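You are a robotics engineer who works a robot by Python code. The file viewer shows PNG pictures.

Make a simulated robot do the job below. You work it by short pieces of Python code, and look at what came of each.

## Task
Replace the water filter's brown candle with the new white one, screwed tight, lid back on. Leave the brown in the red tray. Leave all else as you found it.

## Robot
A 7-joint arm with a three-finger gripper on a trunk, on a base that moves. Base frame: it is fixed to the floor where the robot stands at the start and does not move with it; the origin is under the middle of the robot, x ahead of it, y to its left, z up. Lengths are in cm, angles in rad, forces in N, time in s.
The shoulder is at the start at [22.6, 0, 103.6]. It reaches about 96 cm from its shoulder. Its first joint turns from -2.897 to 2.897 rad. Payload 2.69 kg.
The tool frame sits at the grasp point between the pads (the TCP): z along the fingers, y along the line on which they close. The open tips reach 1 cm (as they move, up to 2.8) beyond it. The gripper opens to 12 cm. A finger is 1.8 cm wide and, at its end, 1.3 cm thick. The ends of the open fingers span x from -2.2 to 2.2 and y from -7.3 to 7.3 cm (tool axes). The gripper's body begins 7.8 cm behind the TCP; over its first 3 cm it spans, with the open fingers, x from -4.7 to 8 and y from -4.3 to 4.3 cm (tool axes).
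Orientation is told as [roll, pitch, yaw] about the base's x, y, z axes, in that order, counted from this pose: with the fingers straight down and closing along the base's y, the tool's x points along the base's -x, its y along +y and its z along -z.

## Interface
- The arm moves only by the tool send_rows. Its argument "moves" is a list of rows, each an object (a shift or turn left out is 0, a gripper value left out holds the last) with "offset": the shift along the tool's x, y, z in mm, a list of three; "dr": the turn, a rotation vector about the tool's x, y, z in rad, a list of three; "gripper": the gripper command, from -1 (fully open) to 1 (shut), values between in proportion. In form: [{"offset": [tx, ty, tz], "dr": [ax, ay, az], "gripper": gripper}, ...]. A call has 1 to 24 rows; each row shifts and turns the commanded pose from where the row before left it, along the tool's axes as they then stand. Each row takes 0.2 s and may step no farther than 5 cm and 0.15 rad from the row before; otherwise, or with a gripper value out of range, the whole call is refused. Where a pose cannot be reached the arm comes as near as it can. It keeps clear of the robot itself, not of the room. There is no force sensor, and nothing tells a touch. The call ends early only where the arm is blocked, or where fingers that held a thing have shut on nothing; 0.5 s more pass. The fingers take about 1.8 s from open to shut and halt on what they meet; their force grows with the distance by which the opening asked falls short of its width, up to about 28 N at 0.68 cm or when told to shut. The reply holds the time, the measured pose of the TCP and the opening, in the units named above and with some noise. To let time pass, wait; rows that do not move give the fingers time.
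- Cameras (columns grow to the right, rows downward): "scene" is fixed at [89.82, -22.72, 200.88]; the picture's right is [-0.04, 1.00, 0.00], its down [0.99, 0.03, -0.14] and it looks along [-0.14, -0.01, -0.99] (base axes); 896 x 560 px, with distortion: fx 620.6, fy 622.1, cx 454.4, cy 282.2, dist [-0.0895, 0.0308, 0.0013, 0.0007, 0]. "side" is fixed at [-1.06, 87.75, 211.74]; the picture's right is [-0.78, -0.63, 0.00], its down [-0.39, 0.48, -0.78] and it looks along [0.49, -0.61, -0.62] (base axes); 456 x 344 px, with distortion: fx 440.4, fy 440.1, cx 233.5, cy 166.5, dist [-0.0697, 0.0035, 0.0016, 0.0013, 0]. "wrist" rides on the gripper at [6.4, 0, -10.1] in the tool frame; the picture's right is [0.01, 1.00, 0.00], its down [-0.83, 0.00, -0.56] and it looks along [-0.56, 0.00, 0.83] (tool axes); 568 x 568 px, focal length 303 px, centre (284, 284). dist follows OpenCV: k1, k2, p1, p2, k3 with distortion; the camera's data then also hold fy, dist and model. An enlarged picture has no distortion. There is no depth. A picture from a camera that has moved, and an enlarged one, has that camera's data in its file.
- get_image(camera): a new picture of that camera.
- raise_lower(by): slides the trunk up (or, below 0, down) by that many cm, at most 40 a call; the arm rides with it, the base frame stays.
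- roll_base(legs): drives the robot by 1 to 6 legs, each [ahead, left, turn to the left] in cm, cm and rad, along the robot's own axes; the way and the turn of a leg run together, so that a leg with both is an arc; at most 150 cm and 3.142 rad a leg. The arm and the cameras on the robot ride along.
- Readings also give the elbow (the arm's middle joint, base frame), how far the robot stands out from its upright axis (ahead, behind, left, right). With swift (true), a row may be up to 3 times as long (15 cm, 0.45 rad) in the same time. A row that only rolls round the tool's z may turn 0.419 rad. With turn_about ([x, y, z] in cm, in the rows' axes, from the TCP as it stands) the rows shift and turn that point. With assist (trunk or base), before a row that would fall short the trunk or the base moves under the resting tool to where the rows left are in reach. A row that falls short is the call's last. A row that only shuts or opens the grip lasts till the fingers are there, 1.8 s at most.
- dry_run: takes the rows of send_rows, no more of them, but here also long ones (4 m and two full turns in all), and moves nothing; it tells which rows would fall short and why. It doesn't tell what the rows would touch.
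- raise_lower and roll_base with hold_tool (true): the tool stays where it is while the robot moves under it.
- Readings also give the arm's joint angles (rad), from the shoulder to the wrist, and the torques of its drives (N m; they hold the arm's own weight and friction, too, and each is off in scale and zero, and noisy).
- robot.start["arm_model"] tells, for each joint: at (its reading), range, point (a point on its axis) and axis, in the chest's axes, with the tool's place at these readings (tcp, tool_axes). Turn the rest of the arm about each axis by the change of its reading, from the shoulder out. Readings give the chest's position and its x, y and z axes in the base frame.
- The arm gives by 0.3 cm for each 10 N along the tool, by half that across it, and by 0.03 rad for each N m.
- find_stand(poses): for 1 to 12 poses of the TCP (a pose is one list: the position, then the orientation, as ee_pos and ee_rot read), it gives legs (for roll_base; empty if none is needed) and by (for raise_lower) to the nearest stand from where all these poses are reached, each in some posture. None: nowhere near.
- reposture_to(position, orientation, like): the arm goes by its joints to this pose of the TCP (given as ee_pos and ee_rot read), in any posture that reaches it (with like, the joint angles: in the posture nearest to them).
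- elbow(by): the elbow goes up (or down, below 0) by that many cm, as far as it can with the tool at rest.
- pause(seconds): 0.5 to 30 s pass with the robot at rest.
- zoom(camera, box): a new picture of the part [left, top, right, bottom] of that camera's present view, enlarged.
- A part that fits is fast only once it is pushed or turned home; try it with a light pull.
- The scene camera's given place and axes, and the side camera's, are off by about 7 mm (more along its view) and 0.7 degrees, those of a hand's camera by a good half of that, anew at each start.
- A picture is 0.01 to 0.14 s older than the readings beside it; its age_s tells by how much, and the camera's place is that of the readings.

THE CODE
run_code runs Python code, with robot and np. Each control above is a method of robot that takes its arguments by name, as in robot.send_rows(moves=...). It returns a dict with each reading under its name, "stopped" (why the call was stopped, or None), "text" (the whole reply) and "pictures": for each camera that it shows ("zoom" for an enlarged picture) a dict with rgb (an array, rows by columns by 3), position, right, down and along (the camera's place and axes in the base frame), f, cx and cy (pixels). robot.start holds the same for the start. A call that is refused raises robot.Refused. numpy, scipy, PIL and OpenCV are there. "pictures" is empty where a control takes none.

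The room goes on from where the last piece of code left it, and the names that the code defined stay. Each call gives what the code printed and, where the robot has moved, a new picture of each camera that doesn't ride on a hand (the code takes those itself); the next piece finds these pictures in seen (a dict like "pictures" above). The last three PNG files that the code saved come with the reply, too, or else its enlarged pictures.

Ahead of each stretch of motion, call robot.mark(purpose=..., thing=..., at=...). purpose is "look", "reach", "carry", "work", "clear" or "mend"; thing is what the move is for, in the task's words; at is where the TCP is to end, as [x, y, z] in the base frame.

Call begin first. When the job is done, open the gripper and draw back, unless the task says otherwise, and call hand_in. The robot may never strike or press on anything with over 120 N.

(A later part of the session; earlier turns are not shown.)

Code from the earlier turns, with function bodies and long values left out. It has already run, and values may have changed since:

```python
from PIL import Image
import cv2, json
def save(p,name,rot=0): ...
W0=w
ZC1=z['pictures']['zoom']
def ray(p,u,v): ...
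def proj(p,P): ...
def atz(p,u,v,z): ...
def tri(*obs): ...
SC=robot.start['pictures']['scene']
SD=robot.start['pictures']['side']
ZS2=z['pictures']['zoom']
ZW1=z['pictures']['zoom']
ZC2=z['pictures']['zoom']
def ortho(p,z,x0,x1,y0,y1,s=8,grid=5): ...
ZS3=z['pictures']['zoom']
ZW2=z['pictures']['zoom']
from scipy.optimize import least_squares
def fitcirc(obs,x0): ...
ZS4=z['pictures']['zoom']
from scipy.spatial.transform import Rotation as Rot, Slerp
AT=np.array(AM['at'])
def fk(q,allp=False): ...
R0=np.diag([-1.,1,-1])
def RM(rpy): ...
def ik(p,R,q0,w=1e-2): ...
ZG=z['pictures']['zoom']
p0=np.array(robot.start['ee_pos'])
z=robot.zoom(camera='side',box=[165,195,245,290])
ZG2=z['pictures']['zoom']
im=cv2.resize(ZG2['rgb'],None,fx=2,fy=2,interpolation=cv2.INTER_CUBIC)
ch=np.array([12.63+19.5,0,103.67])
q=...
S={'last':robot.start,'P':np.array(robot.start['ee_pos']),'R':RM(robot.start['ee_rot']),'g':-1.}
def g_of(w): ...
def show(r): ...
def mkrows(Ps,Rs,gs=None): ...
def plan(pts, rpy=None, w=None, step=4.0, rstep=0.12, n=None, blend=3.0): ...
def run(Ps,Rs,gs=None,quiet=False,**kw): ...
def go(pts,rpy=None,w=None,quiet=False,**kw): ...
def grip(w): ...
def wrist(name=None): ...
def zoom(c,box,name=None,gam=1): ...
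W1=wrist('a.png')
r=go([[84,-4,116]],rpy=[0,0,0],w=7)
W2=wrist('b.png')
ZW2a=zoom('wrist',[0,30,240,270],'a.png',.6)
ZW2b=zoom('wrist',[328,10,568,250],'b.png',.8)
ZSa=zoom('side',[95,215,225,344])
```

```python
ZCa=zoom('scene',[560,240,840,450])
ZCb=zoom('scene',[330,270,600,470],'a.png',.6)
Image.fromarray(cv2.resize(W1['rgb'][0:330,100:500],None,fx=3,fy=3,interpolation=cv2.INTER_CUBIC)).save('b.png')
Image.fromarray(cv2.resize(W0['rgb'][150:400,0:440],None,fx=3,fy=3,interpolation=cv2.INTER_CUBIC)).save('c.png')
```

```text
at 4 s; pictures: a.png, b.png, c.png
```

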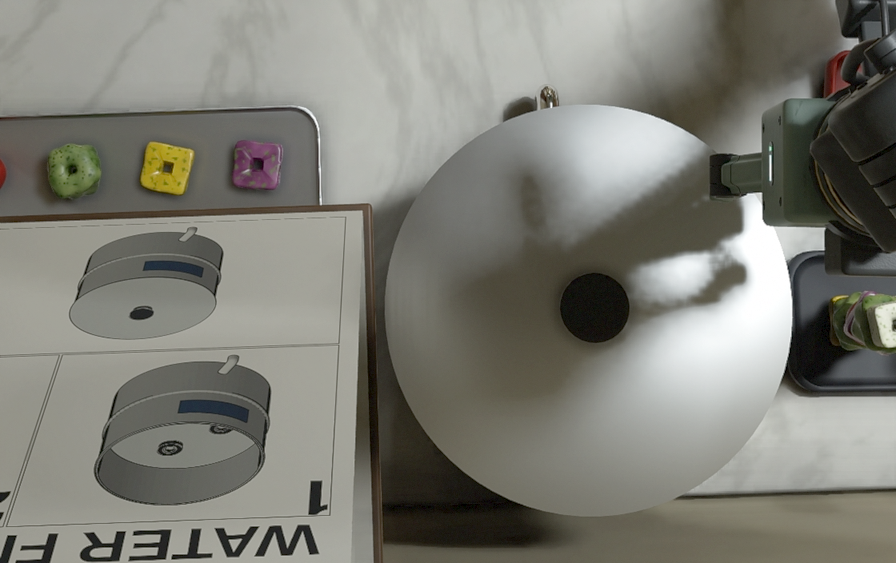

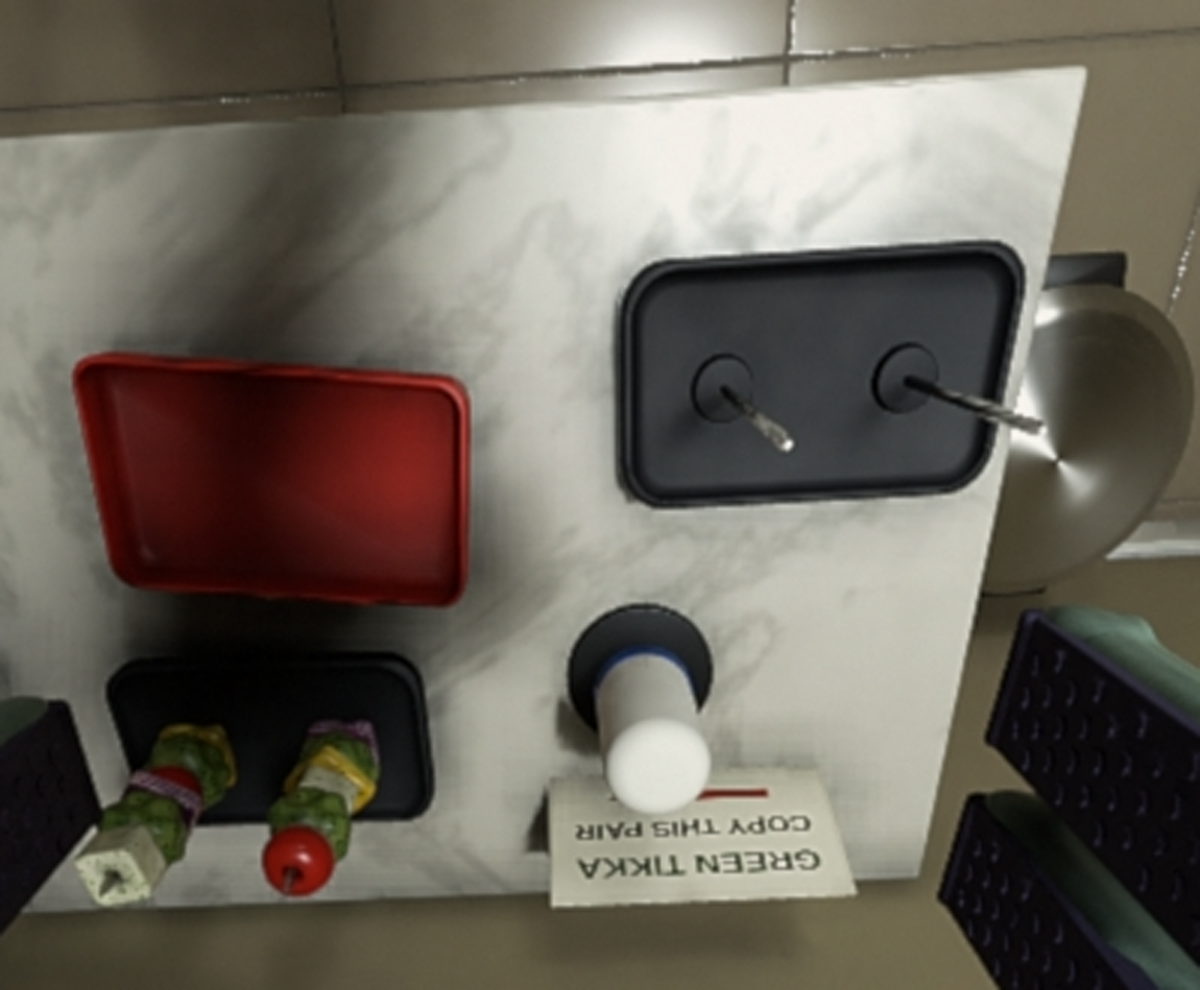

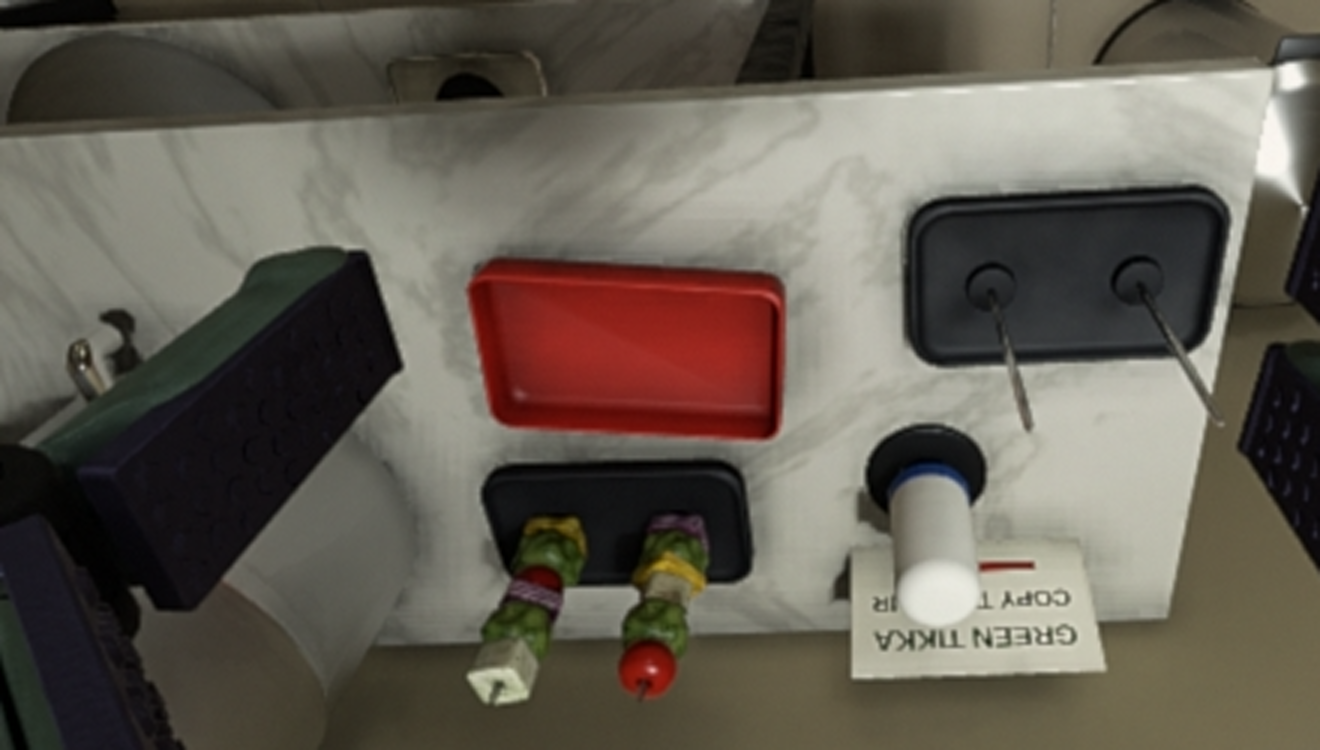

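```python
def kind(p):
    if np.linalg.norm(p['position']-SC['position'])<.1:return 0
    if np.linalg.norm(p['position']-SD['position'])<.1:return 1
    return 2
CAL=np.zeros((3,6))
def cor(p,cal=None):
    c=(CAL if cal is None else cal)[kind(p)]
    A=np.stack([p['right'],p['down'],p['along']],1)
    A2=A@Rot.from_rotvec(c[3:]).as_matrix()
    q=dict(p);q['position']=p['position']+A@c[:3];q['right'],q['down'],q['along']=A2.T
    return q
w1=lambda u,v:(W1,100+(u-1)/3,(v-1)/3)
w0=lambda u,v:(W0,(u-1)/3,150+(v-1)/3)
sa=lambda u,v:(ZSa,(u-.5)/2,(v-.5)/2)
F={
'signTs':[(ZC2,352,538),(ZW1,149,507),w1(552,906),(ZW2b,375,517),sa(315,207),(ZS2,205,82)],
'signTl':[(ZC2,822,521),(ZW1,518,495),w1(857,894),sa(144,354)],
'signBs':[(ZC2,235,450),(ZW1,147,315),w1(550,778),(ZW2b,318,433)],
'signBl':[(ZC2,672,436),(ZW1,479,302),w1(817,769),sa(192,451)],
'tabNL':[(ZCa,685,22),w1(1086,67),w0(1273,69)],
'tabFL':[(ZCa,742,517),w1(920,876),w0(1168,617),sa(32,468)],
'sk1':[(ZCa,624,131),w1(789,447),w0(1030,430),sa(455,397)],
'sk2':[(ZCa,738,127),w1(1044,429),w0(1222,424),sa(364,488)],
'sk1b':[(ZCa,535,154),w1(724,388),w0(991,287),sa(475,519)],
'sk2b':[(ZCa,637,151),w1(908,378),w0(1138,280),sa(390,608)],
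'tomtip':[(ZC2,67,373),w1(287,890),(ZW2,433,433),(ZW2b,260,467),sa(474,91)],
'pantip':[(ZC1,760,312),w1(105,891),(ZW2,333,434),sa(549,26)],
'yel':[(ZCb,167,168),(ZW2a,45,185),(ZS3,173,212)],
'pur':[(ZCb,258,164),(ZW2a,149,179),(ZS3,146,239)],
'tabFR':[(SC,237,267),(ZS3,357,157)],
'knob':[(ZC1,439,294),(ZS4,222,111.5)],
'shelfFL':[(ZC1,204,185),(ZS4,410,80)],
}
LID=[(ZC1,219,296),(ZC1,646,298),(ZC1,432,81),(ZC1,432,513),(ZS4,44,172),(ZS4,403,165),(ZS4,225,56),(ZS4,90,250),(ZS4,350,254),
 (ZW2a,60,390),(ZW2a,305,159),(ZW2a,150,207),(ZW2a,100,540),(W2,300,250),(W2,200,345),(W2,280,306)]
names=list(F)
def BA():
    X0=np.array([tri(*F[n])[0] for n in names])
    sig=np.array([[.5,.5,.9,.008,.008,.008]]*2+[[.25,.25,.4,.005,.005,.005]])
    def res(x):
        cal=x[:18].reshape(3,6);lid=x[18:22];X=x[22:].reshape(-1,3);out=[(cal/sig).ravel()]
        cache={}
        def C(p):
            if id(p) not in cache: cache[id(p)]=cor(p,cal)
            return cache[id(p)]
        for n,P in zip(names,X):
            for p,u,v in F[n]:
                o,d=ray(C(p),u,v);e=np.cross(P-o,d);out.append(e/(.15 if kind(p)==1 else .1))
        for p,u,v in LID:
            out.append([(np.hypot(*(atz(C(p),u,v,lid[2])[:2]-lid[:2]))-lid[3])/(.2 if kind(p)==1 else .08)])
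        return np.concatenate(out)
    r=least_squares(res,np.r_[np.zeros(18),90.6,-13.2,103.1,11.4,X0.ravel()],loss='soft_l1')
    cov=np.linalg.inv(r.jac.T@r.jac)
    return r,np.sqrt(np.diag(cov))
r,sd=BA();CAL=r.x[:18].reshape(3,6);print(CAL,'\n',sd[:18].reshape(3,6));print('lid',r.x[18:22],sd[18:22]);print(np.sqrt(np.mean(r.fun**2)),np.abs(r.fun).max(),r.fun[-16:])
for n,P,s in zip(names,r.x[22:].reshape(-1,3),sd[22:].reshape(-1,3)):print(n,P,s)
```

```text
[[-0.416 -0.522 -0.422  0.004 -0.005  0.01 ]
 [-0.035 -0.018  0.194 -0.004  0.006 -0.008]
 [ 0.093  0.039  0.204  0.004 -0.007 -0.001]] 
 [[0.351 0.437 0.428 0.004 0.003 0.002]
 [0.413 0.449 0.434 0.003 0.003 0.003]
 [0.252 0.242 0.401 0.003 0.004 0.002]]
lid [ 89.941 -14.047 102.018  11.524] [0.32  0.301 0.396 0.057]
0.43830977957731143 2.2363512270489583 [-0.294 -0.539 -0.461 -0.363 -0.238  0.09   0.498  0.867  2.236 -0.596
  0.03   0.236  0.583  0.382  0.352 -0.174]
signTs [95.472 26.498 83.197] [0.341 0.332 0.403]
signTl [94.532 42.013 83.212] [0.346 0.332 0.428]
signBs [92.935 26.337 74.157] [0.354 0.353 0.418]
signBl [92.114 41.832 74.126] [0.361 0.35  0.451]
tabNL [61.236 47.048 74.135] [0.352 0.354 0.501]
tabFL [99.917 49.501 73.76 ] [0.364 0.357 0.461]
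sk1 [72.466 33.996 89.189] [0.329 0.303 0.398]
sk2 [71.97  41.967 89.236] [0.328 0.308 0.4  ]
sk1b [72.39  33.922 75.723] [0.349 0.327 0.428]
sk2b [71.941 41.896 75.73 ] [0.349 0.331 0.436]
tomtip [90.269 15.203 89.146] [0.33  0.322 0.389]
pantip [90.656  7.127 88.914] [0.338 0.328 0.404]
yel [ 80.836 -42.372  75.517] [0.367 0.405 0.525]
pur [ 80.438 -35.755  75.648] [0.363 0.386 0.514]
tabFR [ 68.287 -70.362  73.947] [0.396 0.507 0.631]
knob [ 89.959 -14.089 106.227] [0.326 0.313 0.425]
shelfFL [ 84.534 -26.464 104.146] [0.331 0.327 0.447]
at 4 s; pictures: none, as the robot has not moved
```

```python
ZF=zoom('wrist',[140,160,440,460],'a.png',.55)
im=(255*(W0['rgb']/255.)**.55).astype(np.uint8)
A=cv2.resize(im[190:320,90:160],None,fx=6,fy=6,interpolation=cv2.INTER_CUBIC);B=cv2.resize(im[190:320,400:480],None,fx=6,fy=6,interpolation=cv2.INTER_CUBIC)
p0=np.array(robot.start['ee_pos'])
def toolcam(p):
    # tool pose from nominal camera pose
    Ac=np.stack([p['right'],p['down'],p['along']],1);return Ac
print(R0.T@(W0['position']-p0), RM(S['last']['ee_rot']).T@(W2['position']-S['last']['ee_pos']), RM(S['last']['ee_rot']).T@(ZF['position']-S['last']['ee_pos']))
for t in [[.9,-6,1],[-.9,-6,1],[2.2,6,1],[.4,6,1],[-.4,6,1],[-2.2,6,1]]:
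    P=W0['position']+R0@(np.array(t)-[6.4,0,-10.1])
    u,v=proj(cor(W0),P);print(t,u,v,proj(W0,P))
    if t[1]<0: cv2.circle(A,(int((u-90)*6+2.5),int((v-190)*6+2.5)),3,(255,0,0),-1)
    else: cv2.circle(B,(int((u-400)*6+2.5),int((v-190)*6+2.5)),3,(255,0,0),-1)
Image.fromarray(np.hstack([A,B])).save('b.png')
```

```text
[  6.46   0.09 -10.24] [  6.59    0.046 -10.087] [  6.59    0.046 -10.087]
[0.9, -6, 1] 132.9224638283572 243.27760405856455 [135.142 243.601]
[-0.9, -6, 1] 144.28607848554864 281.0075744381589 [146.141 280.767]
[2.2, 6, 1] 442.91362807861054 213.44211201389794 [440.154 214.527]
[0.4, 6, 1] 429.97659114901944 255.89920821872238 [427.465 256.028]
[-0.4, 6, 1] 424.8734103171423 272.6469566180518 [422.452 272.424]
[-2.2, 6, 1] 414.5892488324174 306.39777884413587 [412.336 305.51 ]
at 4 s; pictures: a.png, b.png
```

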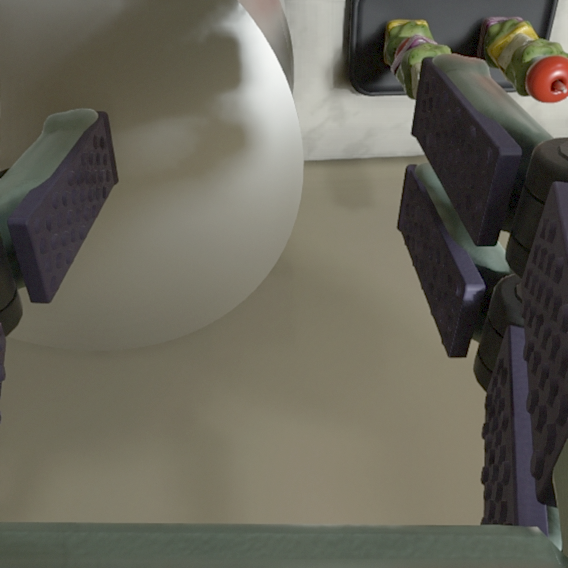

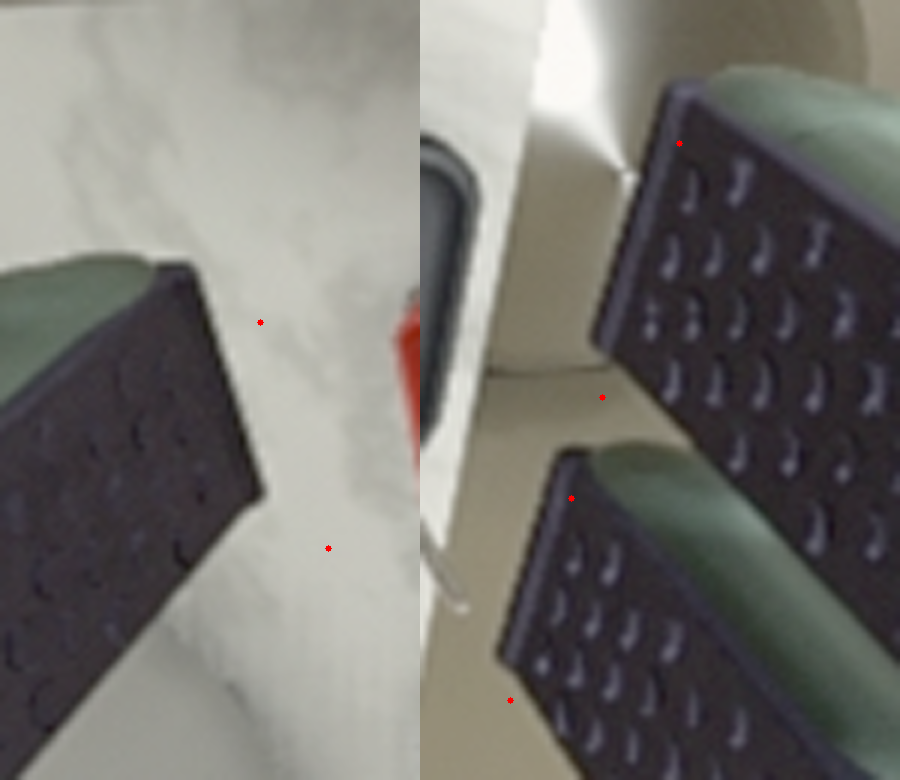

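```python
Rl=RM(S['last']['ee_rot'])
A0=R0.T@np.stack([W0['right'],W0['down'],W0['along']],1);print(A0, Rl.T@np.stack([W2['right'],W2['down'],W2['along']],1))
ACAM=Rot.from_matrix([RM(robot.start['ee_rot']).T@toolcam(W0),Rl.T@toolcam(W2),RM([-0.001, 0.001, 0.004]).T@toolcam(W1)]).mean().as_matrix()
PCAM=np.array([6.44,0.0,-10.12])
print(RM([-0.001, 0.001, 0.004]).T@(W1['position']-[73.78, 26.59, 110.49]))
def intool(p):
    q=dict(p);q['position']=PCAM.copy();q['right'],q['down'],q['along']=ACAM.T;return q
T0=intool(W0);TF=intool(ZF)
def BA():
    X0=np.array([tri(*F[n])[0] for n in names])
    sig=np.array([[.5,.5,.9,.008,.008,.008]]*2+[[.25,.25,.4,.005,.005,.005]])
    def res(x):
        cal=x[:18].reshape(3,6);lid=x[18:22];fg=x[22:27];X=x[27:].reshape(-1,3);out=[(cal/sig).ravel()]
        cache={}
        def C(p):
            if id(p) not in cache: cache[id(p)]=cor(p,cal)
            return cache[id(p)]
        for n,P in zip(names,X):
            for p,u,v in F[n]:
                o,d=ray(C(p),u,v);e=np.cross(P-o,d);out.append(e/(.15 if kind(p)==1 else .1))
        for p,u,v in LID:
            out.append([(np.hypot(*(atz(C(p),u,v,lid[2])[:2]-lid[:2]))-lid[3])/(.2 if kind(p)==1 else .08)])
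        h0,z0,h1,z1,z2=fg
        out.append([(h0-6.0)/.1,(z0-1)/.07,(h1-3.47)/.1])
        for p,u,v,P in [(T0,121.6,233.8,[.9,-h0,z0]),(T0,133.8,272,[-.9,-h0,z0]),(T0,440.9,203.3,[2.2,h0,z0]),(T0,428.3,247.1,[.4,h0,z0]),(T0,422.1,265.4,[-.4,h0,z0]),(T0,412.4,299.1,[-2.2,h0,z0]),
           (TF,107,112,[.9,-h1,z1]),(TF,118,180,[-.9,-h1,z1]),(TF,423,60,[2.2,h1,z1]),(TF,412,133,[.4,h1,z1]),(TF,407,167,[-.4,h1,z1]),(TF,398,227,[-2.2,h1,z1]),
           (TF,23,222,[.9,-h1,z2]),(TF,52,301,[-.9,-h1,z2]),(TF,502,157,[2.2,h1,z2]),(TF,476,246,[.4,h1,z2]),(TF,465,286,[-.4,h1,z2]),(TF,447,355,[-2.2,h1,z2])]:
            o,d=ray(C(p),u,v);out.append(np.cross(np.array(P)-o,d)/.05)
        return np.concatenate(out)
    r=least_squares(res,np.r_[np.zeros(18),90.6,-13.2,103.1,11.4,6,1,3.47,2.4,-2,X0.ravel()],loss='soft_l1')
    cov=np.linalg.inv(r.jac.T@r.jac)
    return r,np.sqrt(np.diag(cov))
r,sd=BA();CAL=r.x[:18].reshape(3,6);print(CAL,'\n',sd[:18].reshape(3,6));print('lid',r.x[18:22],sd[18:22]);print('fing',r.x[22:27]);print(np.sqrt(np.mean(r.fun**2)),np.abs(r.fun).max())
for n,P,s in zip(names,r.x[27:].reshape(-1,3),sd[27:].reshape(-1,3)):print(n,P,s)
print('tap',tri((cor(ZC1),390,62),(cor(ZW2a),469,58),(cor(ZW2),55,192)))
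im=ortho(cor(SC),74,52,104,-40,30,s=14)
Image.fromarray(im).save('a.png')
im=ortho(cor(W0),74,52,104,-40,30,s=14)
Image.fromarray(im).save('b.png')
```

```text
[[ 0.006 -0.831 -0.556]
 [ 1.     0.005  0.003]
 [ 0.    -0.556  0.831]] [[ 0.005 -0.83  -0.558]
 [ 1.     0.004  0.004]
 [-0.001 -0.558  0.83 ]]
[  6.581  -0.104 -10.243]
[[-0.279 -0.191 -0.409  0.003 -0.003  0.009]
 [-0.124 -0.057  0.156 -0.004  0.004 -0.008]
 [ 0.302  0.402  0.42   0.005 -0.004 -0.001]] 
 [[0.279 0.329 0.316 0.003 0.003 0.002]
 [0.409 0.451 0.337 0.003 0.002 0.003]
 [0.047 0.063 0.148 0.003 0.003 0.002]]
lid [ 90.341 -13.745 102.021  11.516] [0.116 0.093 0.197 0.057]
fing [ 6.09   1.005  3.623  2.651 -2.137]
0.5668679320253897 2.3969275335717377
signTs [95.833 26.849 83.219] [0.145 0.125 0.198]
signTl [94.886 42.362 83.239] [0.16  0.135 0.236]
signBs [93.294 26.704 74.165] [0.161 0.151 0.228]
signBl [92.47  42.198 74.146] [0.174 0.152 0.264]
tabNL [61.581 47.369 74.164] [0.156 0.187 0.359]
tabFL [100.269  49.884  73.78 ] [0.178 0.16  0.266]
sk1 [72.828 34.296 89.214] [0.132 0.1   0.218]
sk2 [72.325 42.27  89.269] [0.128 0.117 0.219]
sk1b [72.755 34.248 75.739] [0.149 0.122 0.246]
sk2b [72.295 42.227 75.752] [0.152 0.132 0.254]
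tomtip [90.645 15.536 89.147] [0.129 0.116 0.186]
pantip [91.043  7.465 88.898] [0.148 0.133 0.209]
yel [ 81.281 -42.021  75.5  ] [0.172 0.242 0.363]
pur [ 80.874 -35.411  75.637] [0.164 0.214 0.352]
tabFR [ 68.775 -69.998  73.895] [0.211 0.377 0.489]
knob [ 90.349 -13.791 106.221] [0.149 0.139 0.277]
shelfFL [ 84.941 -26.164 104.128] [0.152 0.162 0.302]
tap (array([ 75.08, -14.55,  78.46]), [0.07, 0.05, 0.08])
at 4 s; pictures: a.png, b.png
```

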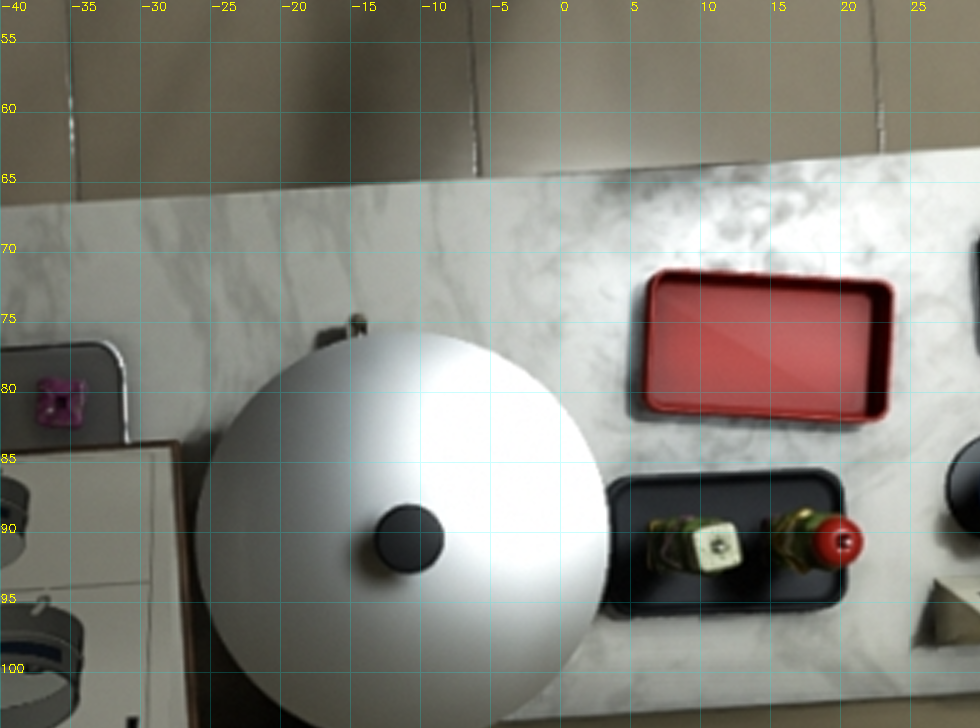

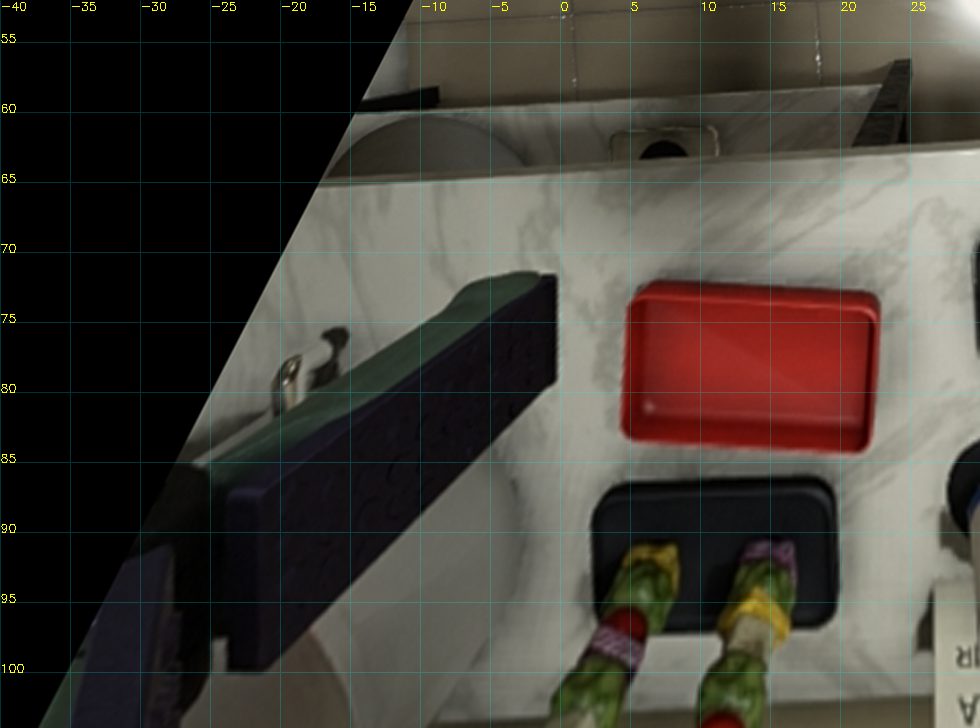

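```python
def circ(p,c,r,im=None,col=(255,0,0),n=72,s=1):
    if im is None: im=p['rgb'].copy()
    a=np.linspace(0,2*np.pi,n,endpoint=False)
    for u,v in proj(cor(p),np.array(c)+r*np.stack([np.cos(a),np.sin(a),0*a],1)):
        if abs(u)<5000 and abs(v)<5000: cv2.circle(im,(int(round(u*s)),int(round(v*s))),1,col,-1)
    return im
def gam(p,g=.6): return (255*(p['rgb']/255.)**g).astype(np.uint8)
robot.mark(purpose='reach',thing="water filter's lid",at=[90.35,-13.8,106.8])
r=go([[90.35,-13.8,113.5],[90.35,-13.8,110.5]],rpy=[0,0,0],w=7)
W3=wrist()
im=circ(W3,[90.35,-13.8,106.1],1.89,gam(W3),n=24);circ(W3,[90.34,-13.75,102.02],11.52,im)
Image.fromarray(im).save('a.png')
ZW3=zoom('wrist',[200,160,370,330]);im=circ(ZW3,[90.35,-13.8,106.1],1.89,gam(ZW3),n=24);Image.fromarray(im).save('b.png')
```

```text
{'stopped': None, 't': 5.7, 'ee_pos': [90.32, -13.89, 110.51], 'ee_rot': [0.001, 0.001, 0.004], 'width': 6.94, 'joint angles': [-0.508, 2.079, 1.347, 1.349, -2.04, -1.873, -0.974], 'joint torques': [-0.51, 17.97, -9.88, -3.32, -0.04, -0.11, -0.23], 'chest position': [29.89, -0.02, 103.7]}
cmd [ 90.35 -13.8  110.5 ]
at 6 s; pictures: scene, side, a.png, b.png
```

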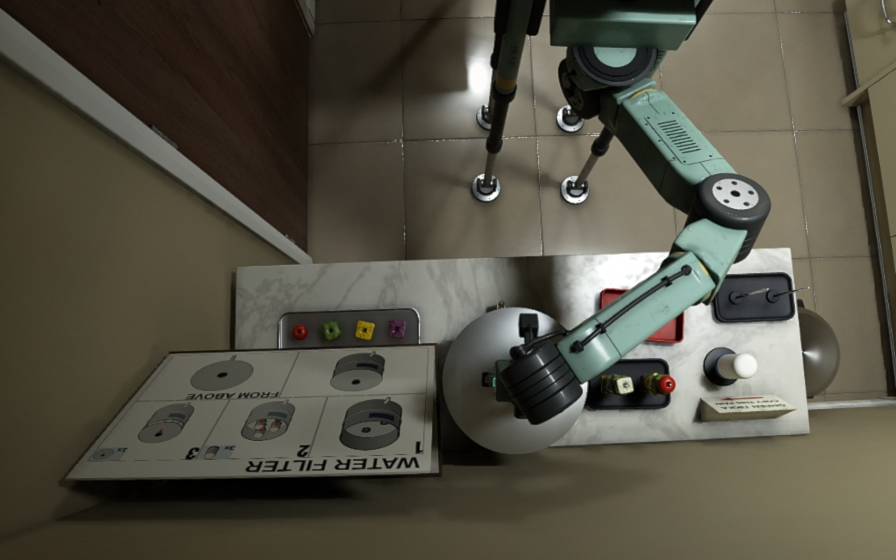

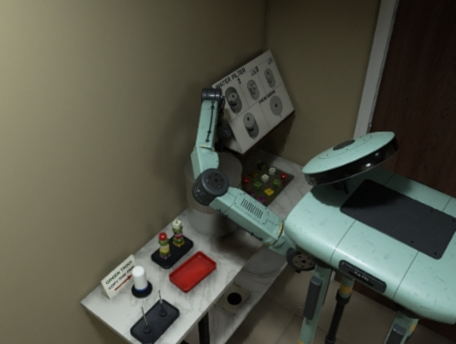

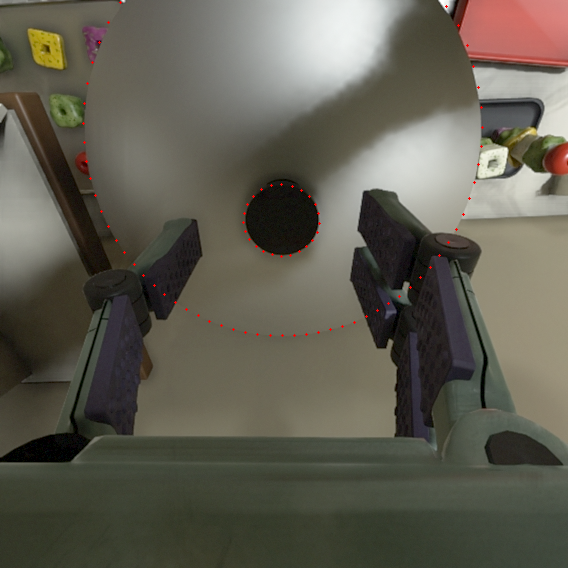

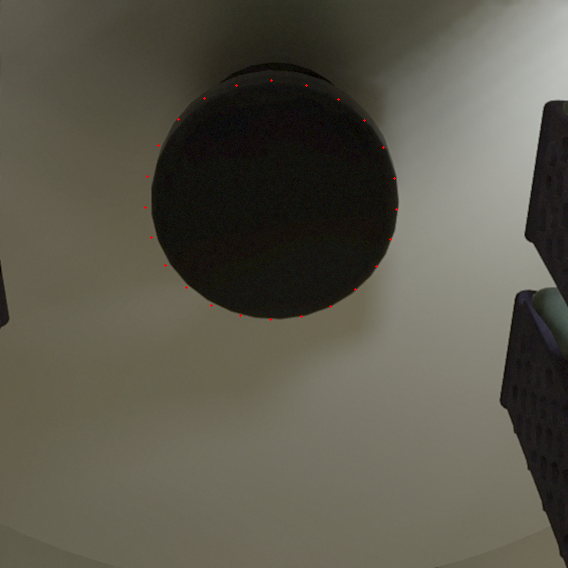

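```python
r=go([[90.36,-13.72,106.8]],w=5.5,step=2)
r=grip(0)
LIDGRASP=np.array(r['ee_pos']);LIDCMD=S['P'].copy()
W4=wrist();Image.fromarray(gam(W4)).save('a.png')
```

```text
{'stopped': None, 't': 6.6, 'ee_pos': [90.29, -13.86, 106.75], 'ee_rot': [0.004, -0.002, -0.002], 'width': 5.41, 'joint angles': [-0.539, 2.039, 1.372, 1.445, -2.019, -1.806, -1.004], 'joint torques': [-0.48, 18.1, -10.23, -3.58, -0.1, -0.3, -0.15], 'chest position': [29.84, 0.05, 103.6]}
cmd [ 90.36 -13.72 106.8 ]
{'stopped': None, 't': 7.5, 'ee_pos': [90.25, -13.96, 106.78], 'ee_rot': [0.004, -0.002, 0.0], 'width': 3.74, 'joint angles': [-0.541, 2.037, 1.37, 1.443, -2.019, -1.808, -1.004], 'joint torques': [0.43, 17.6, -11.06, -2.88, -0.35, 0.49, -0.15], 'chest position': [29.84, 0.07, 103.6]}
at 8 s; pictures: scene, side, a.png
```

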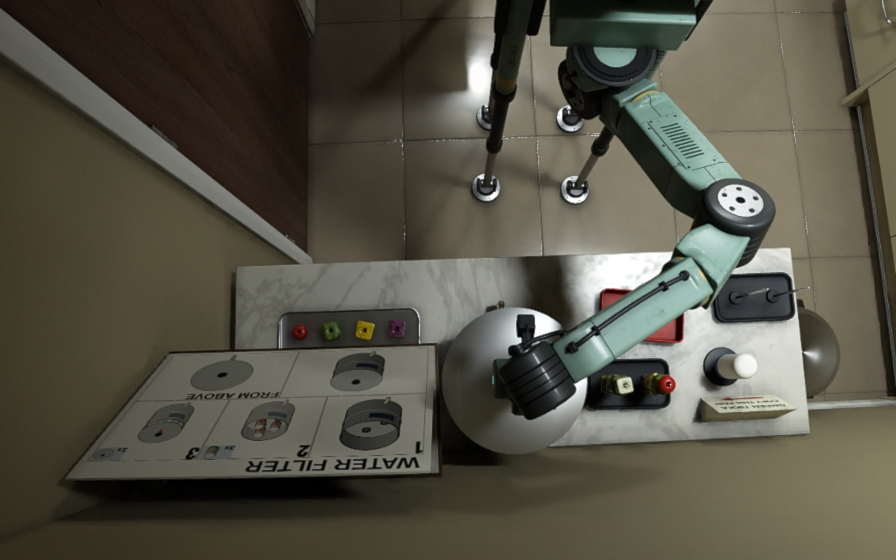

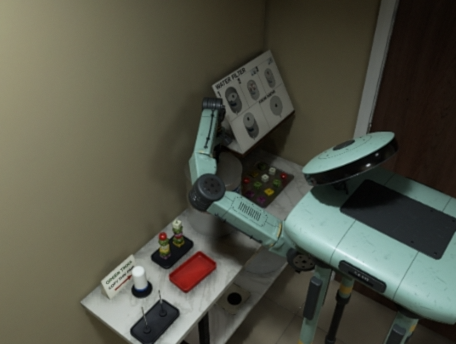

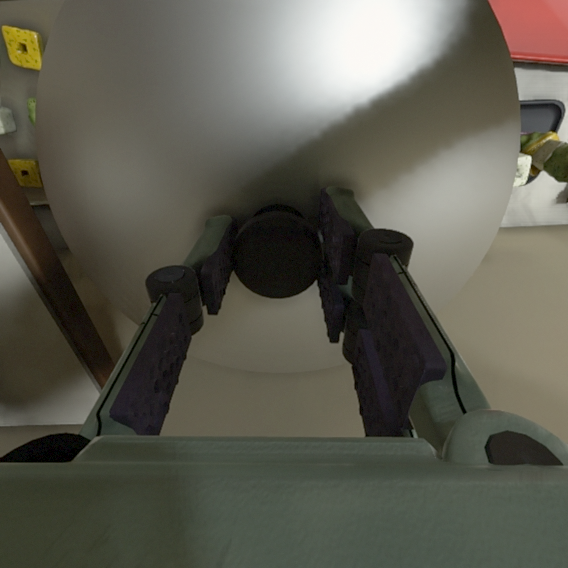

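```python
robot.mark(purpose='carry',thing="water filter's lid",at=[67.3,-5.3,80])
r=go([[90.36,-13.45,108.3],[90.2,-13.0,112.5],[66.5,-5.3,112.5],[66.3,-5.3,101]],step=3,blend=3.5)
W5=wrist();Image.fromarray(gam(W5)).save('a.png')
ZC5=zoom('scene',[430,295,600,465],'b.png',.7)
```

```text
{'stopped': None, 't': 11.0, 'ee_pos': [66.34, -5.32, 101.12], 'ee_rot': [0.002, -0.002, -0.002], 'width': 3.74, 'joint angles': [-1.117, 1.902, 0.976, 2.354, -2.227, -1.719, -1.388], 'joint torques': [-0.79, 10.82, -7.5, -5.04, 0.02, -0.12, -0.2], 'chest position': [29.89, 0.06, 103.65]}
cmd [ 66.3  -5.3 101. ]
at 11 s; pictures: scene, side, a.png, b.png
```

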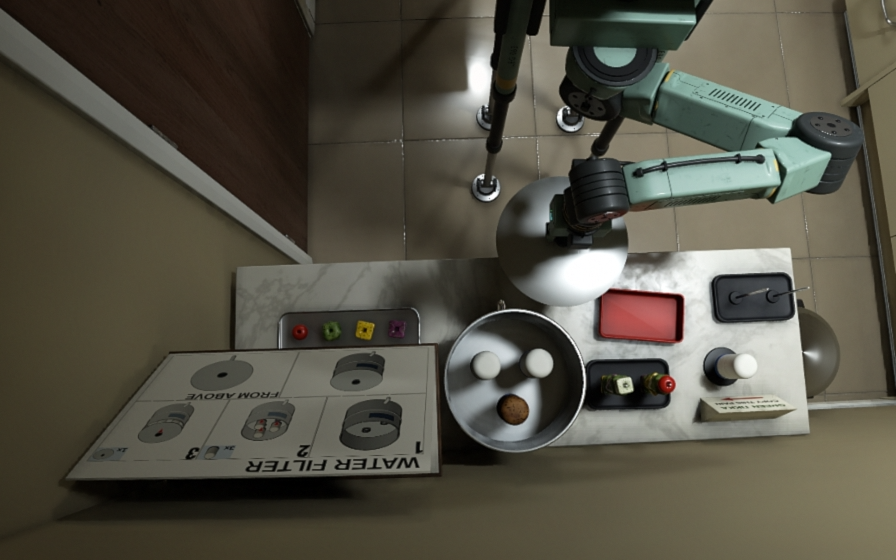

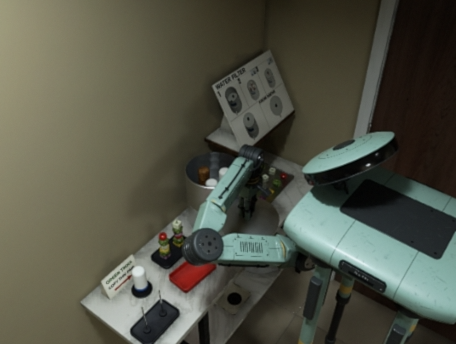

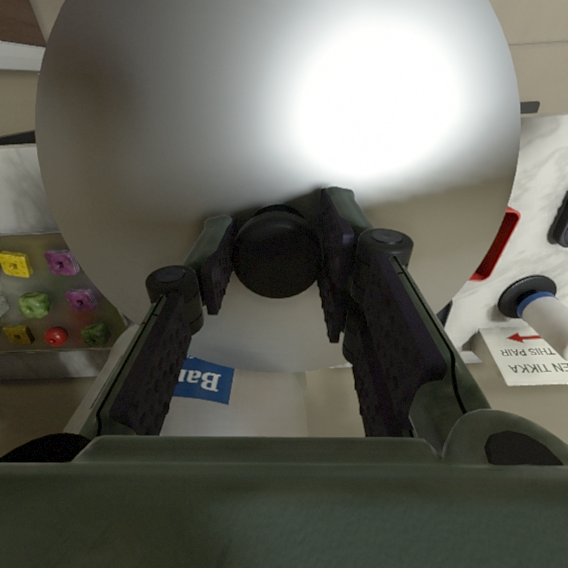

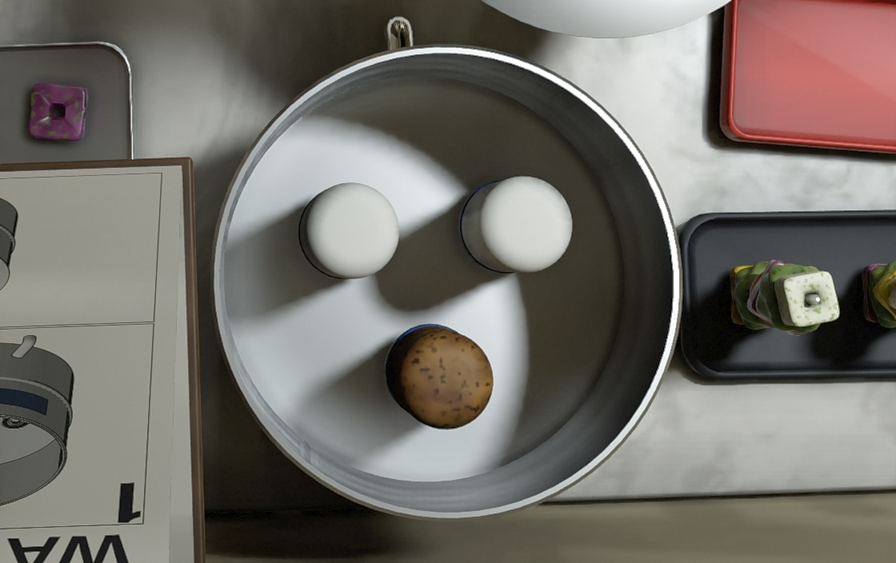

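```python
def big(p,name,g=.6,s=2): Image.fromarray(cv2.resize(gam(p,g),None,fx=s,fy=s,interpolation=cv2.INTER_CUBIC)).save(name)
ZS5=zoom('side',[178,142,250,198]);big(ZS5,'a.png')
ZS6=zoom('side',[210,190,290,250]);big(ZS6,'b.png',.5)
ZC6=zoom('scene',[380,230,650,360],'c.png',.7)
def fit2(p,pts,z):
    P=np.array([atz(cor(p),u,v,z)[:2] for u,v in pts])
    r=least_squares(lambda q:np.hypot(*(P-q[:2]).T)-q[2],np.r_[P.mean(0),3]);return r.x,np.abs(r.fun).max()
print(fit2(seen['scene'],[(496.5,238),(565,305.5),(628.5,246),(552,177)],101.1-4.78))
print(fit2(W5,[(36,130),(520,130),(280,371.5),(68,0),(490,0)],101.1-4.78))
print(fit2(W4,[(36,130),(520,130),(280,373.5),(69,0),(489,0)],102.02))
Ps,Rs,gs=plan([[67.2,-5.3,90],[67.2,-5.3,79.5]])
print(robot.dry_run(moves=mkrows(Ps,Rs))['text'])
```

```text
(array([66.251, -5.309, 11.448]), np.float64(0.04390120541103393))
(array([66.494, -5.209, 11.442]), np.float64(0.04640402271424371))
(array([ 90.503, -13.871,  11.439]), np.float64(0.04074482143199454))
every row is in reach
at 11 s; pictures: scene, side, a.png, b.png, c.png
```

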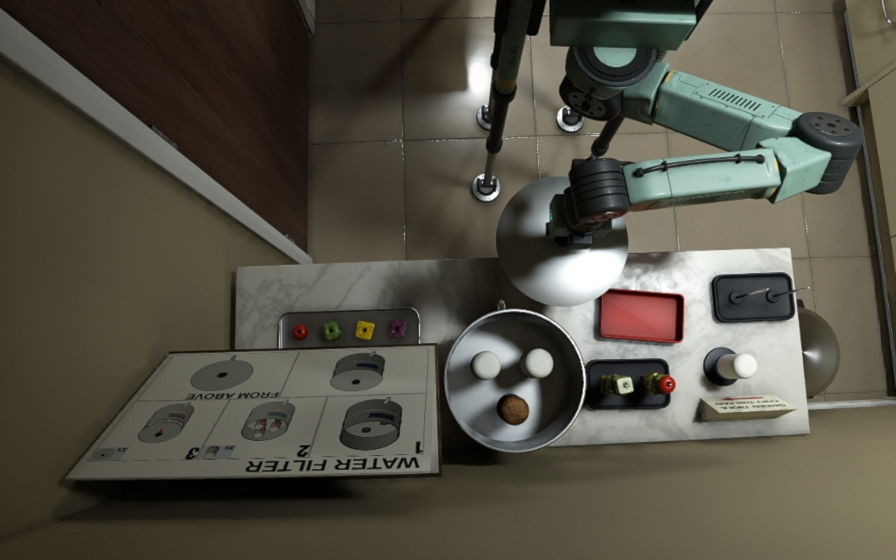

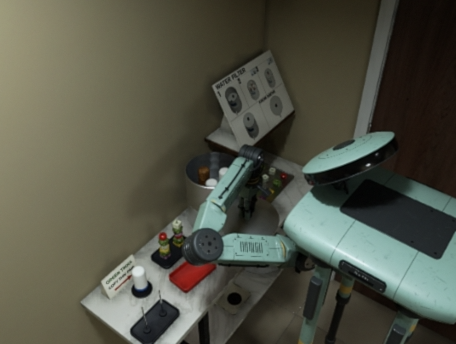

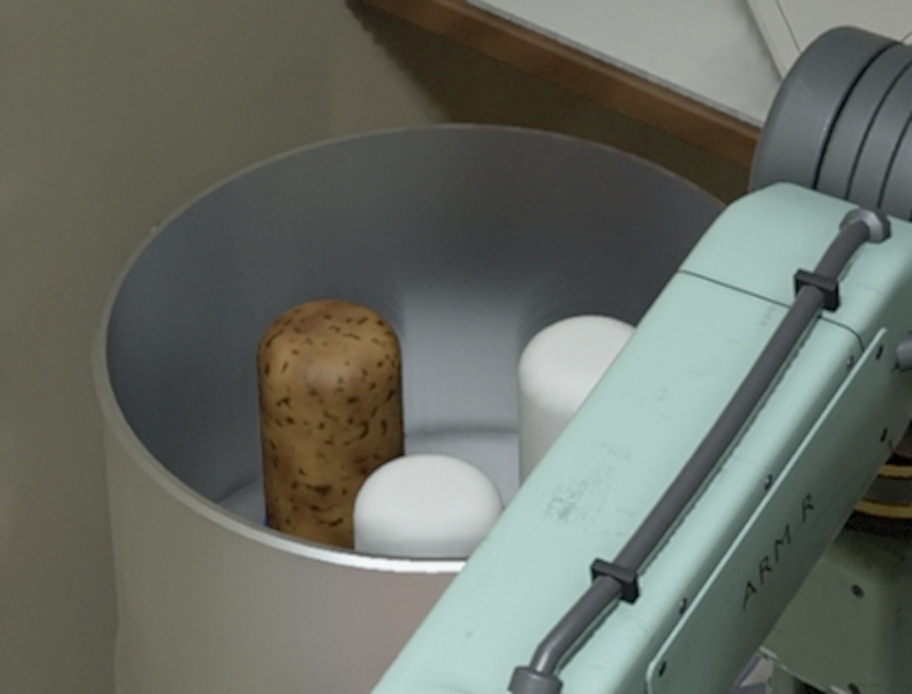

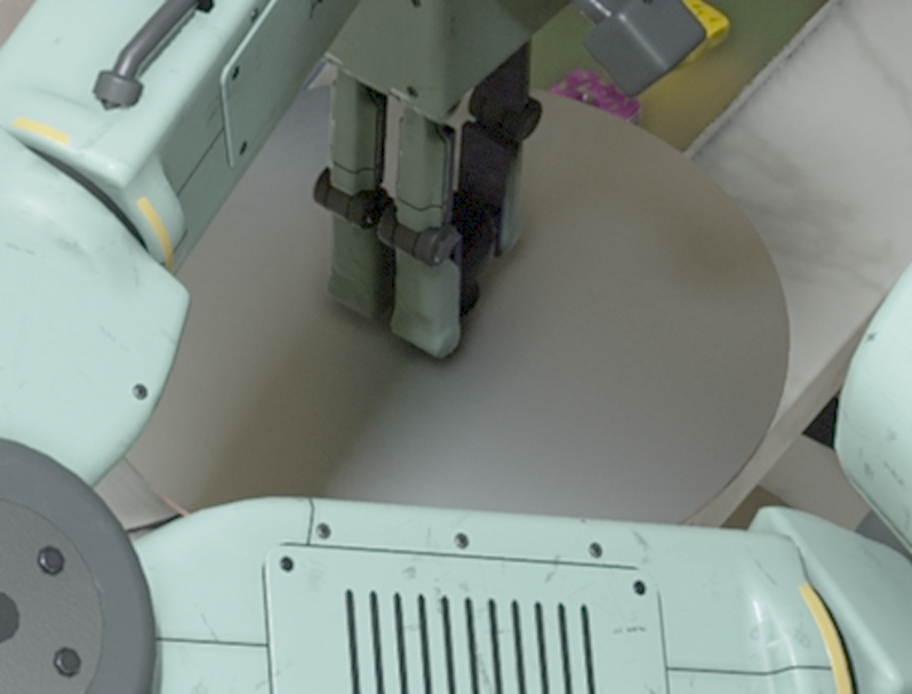

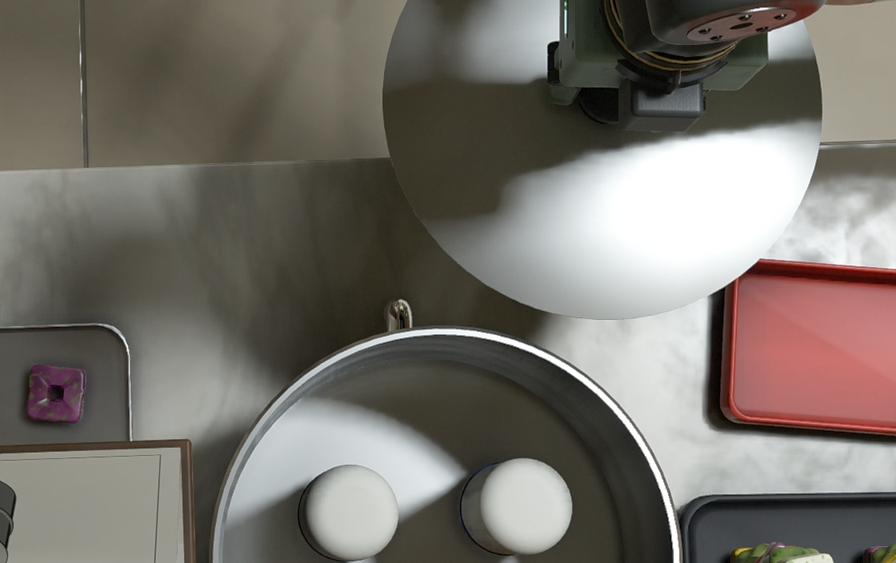

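```python
ims=[]
for zz in [78.3,76.6]:
    s=24;im=ortho(cor(SC),zz,60,84,-19,11,s=s)
    im2=ortho(cor(ZC1),zz,60,84,-19,11,s=s);m=im2.sum(2)>110
    im[int((71.5-60)*s):]=im2[int((71.5-60)*s):]
    c=(67.3,-5.1)
    cv2.circle(im,(int((c[1]+19)*s),int((c[0]-60)*s)),int(11.45*s),(0,255,0),1);ims.append(im)
Image.fromarray(np.hstack(ims)).save('a.png')
print(tri((cor(ZCa),180,132),(cor(ZW2b),95,38)),tri((cor(ZCa),393,148),(cor(ZW2b),393,59)))
print([atz(cor(ZC6),u,v,74) for u,v in [(0,171),(380,158),(890,143)]])
```

```text
(array([70.63,  8.59, 67.09]), [0.14, 0.14]) (array([72.59, 23.1 , 75.85]), [0.02, 0.02])
[array([ 66.863, -39.726,  74.   ]), array([ 65.409, -15.697,  74.   ]), array([63.616, 16.557, 74.   ])]
at 11 s; pictures: a.png
```

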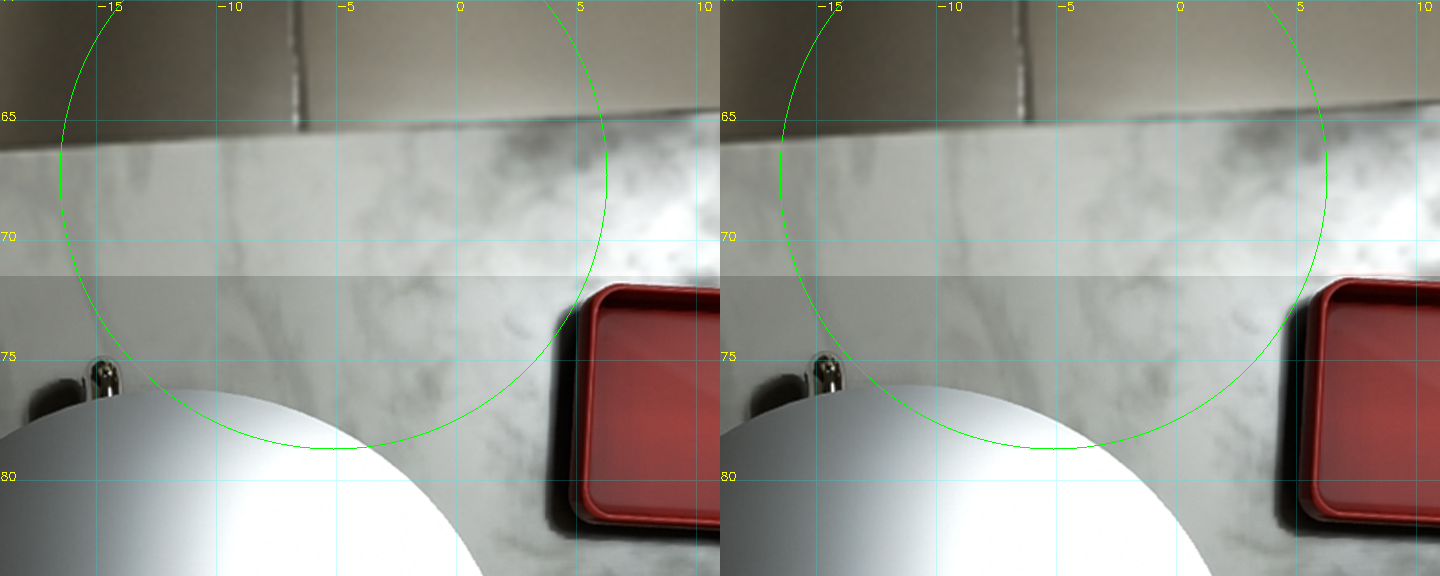

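```python
def jac(q):
    p,R=fk(q);J=np.zeros((6,7))
    for i in range(7):
        d=np.array(q,float);d[i]+=1e-5;p2,R2=fk(d);J[:3,i]=(p2-p)/1e-5/100;J[3:,i]=Rot.from_matrix(R2@R.T).as_rotvec()/1e-5
    return J
def dF(r,r0):
    J=jac(r['joint angles']);dt=np.array(r['joint torques'])-np.array(r0['joint torques'])
    w=1/np.array([.8,.8,.5,.5,.15,.15,.1])
    return np.linalg.lstsq(J[:3].T*w[:,None],dt*w,rcond=None)[0]  # force that the arm exerts
r=go([[66.85,-5.0,88],[66.85,-5.0,80.2]],step=3)
rA=r
W6=wrist();Image.fromarray(gam(W6)).save('a.png')
ZC7=zoom('scene',[470,200,650,340],'b.png',.7)
ZS7=zoom('side',[195,215,285,290]);big(ZS7,'c.png',.5)
print(fit2(W6,[(36,130),(520,130),(280,371.5),(68,0),(490,0)],r['ee_pos'][2]-4.78))
```

```text
{'stopped': None, 't': 13.1, 'ee_pos': [67.01, -5.06, 80.17], 'ee_rot': [0.002, -0.002, -0.002], 'width': 3.74, 'joint angles': [-1.086, 1.707, 1.609, 2.557, -1.613, -1.438, -1.463], 'joint torques': [-0.14, 12.07, -9.04, -0.81, -0.11, -0.24, -0.15], 'chest position': [29.95, 0.01, 103.62]}
cmd [66.85 -5.   80.2 ]
(array([67.131, -4.956, 11.434]), np.float64(0.04589176235918302))
at 13 s; pictures: scene, side, a.png, b.png, c.png
```

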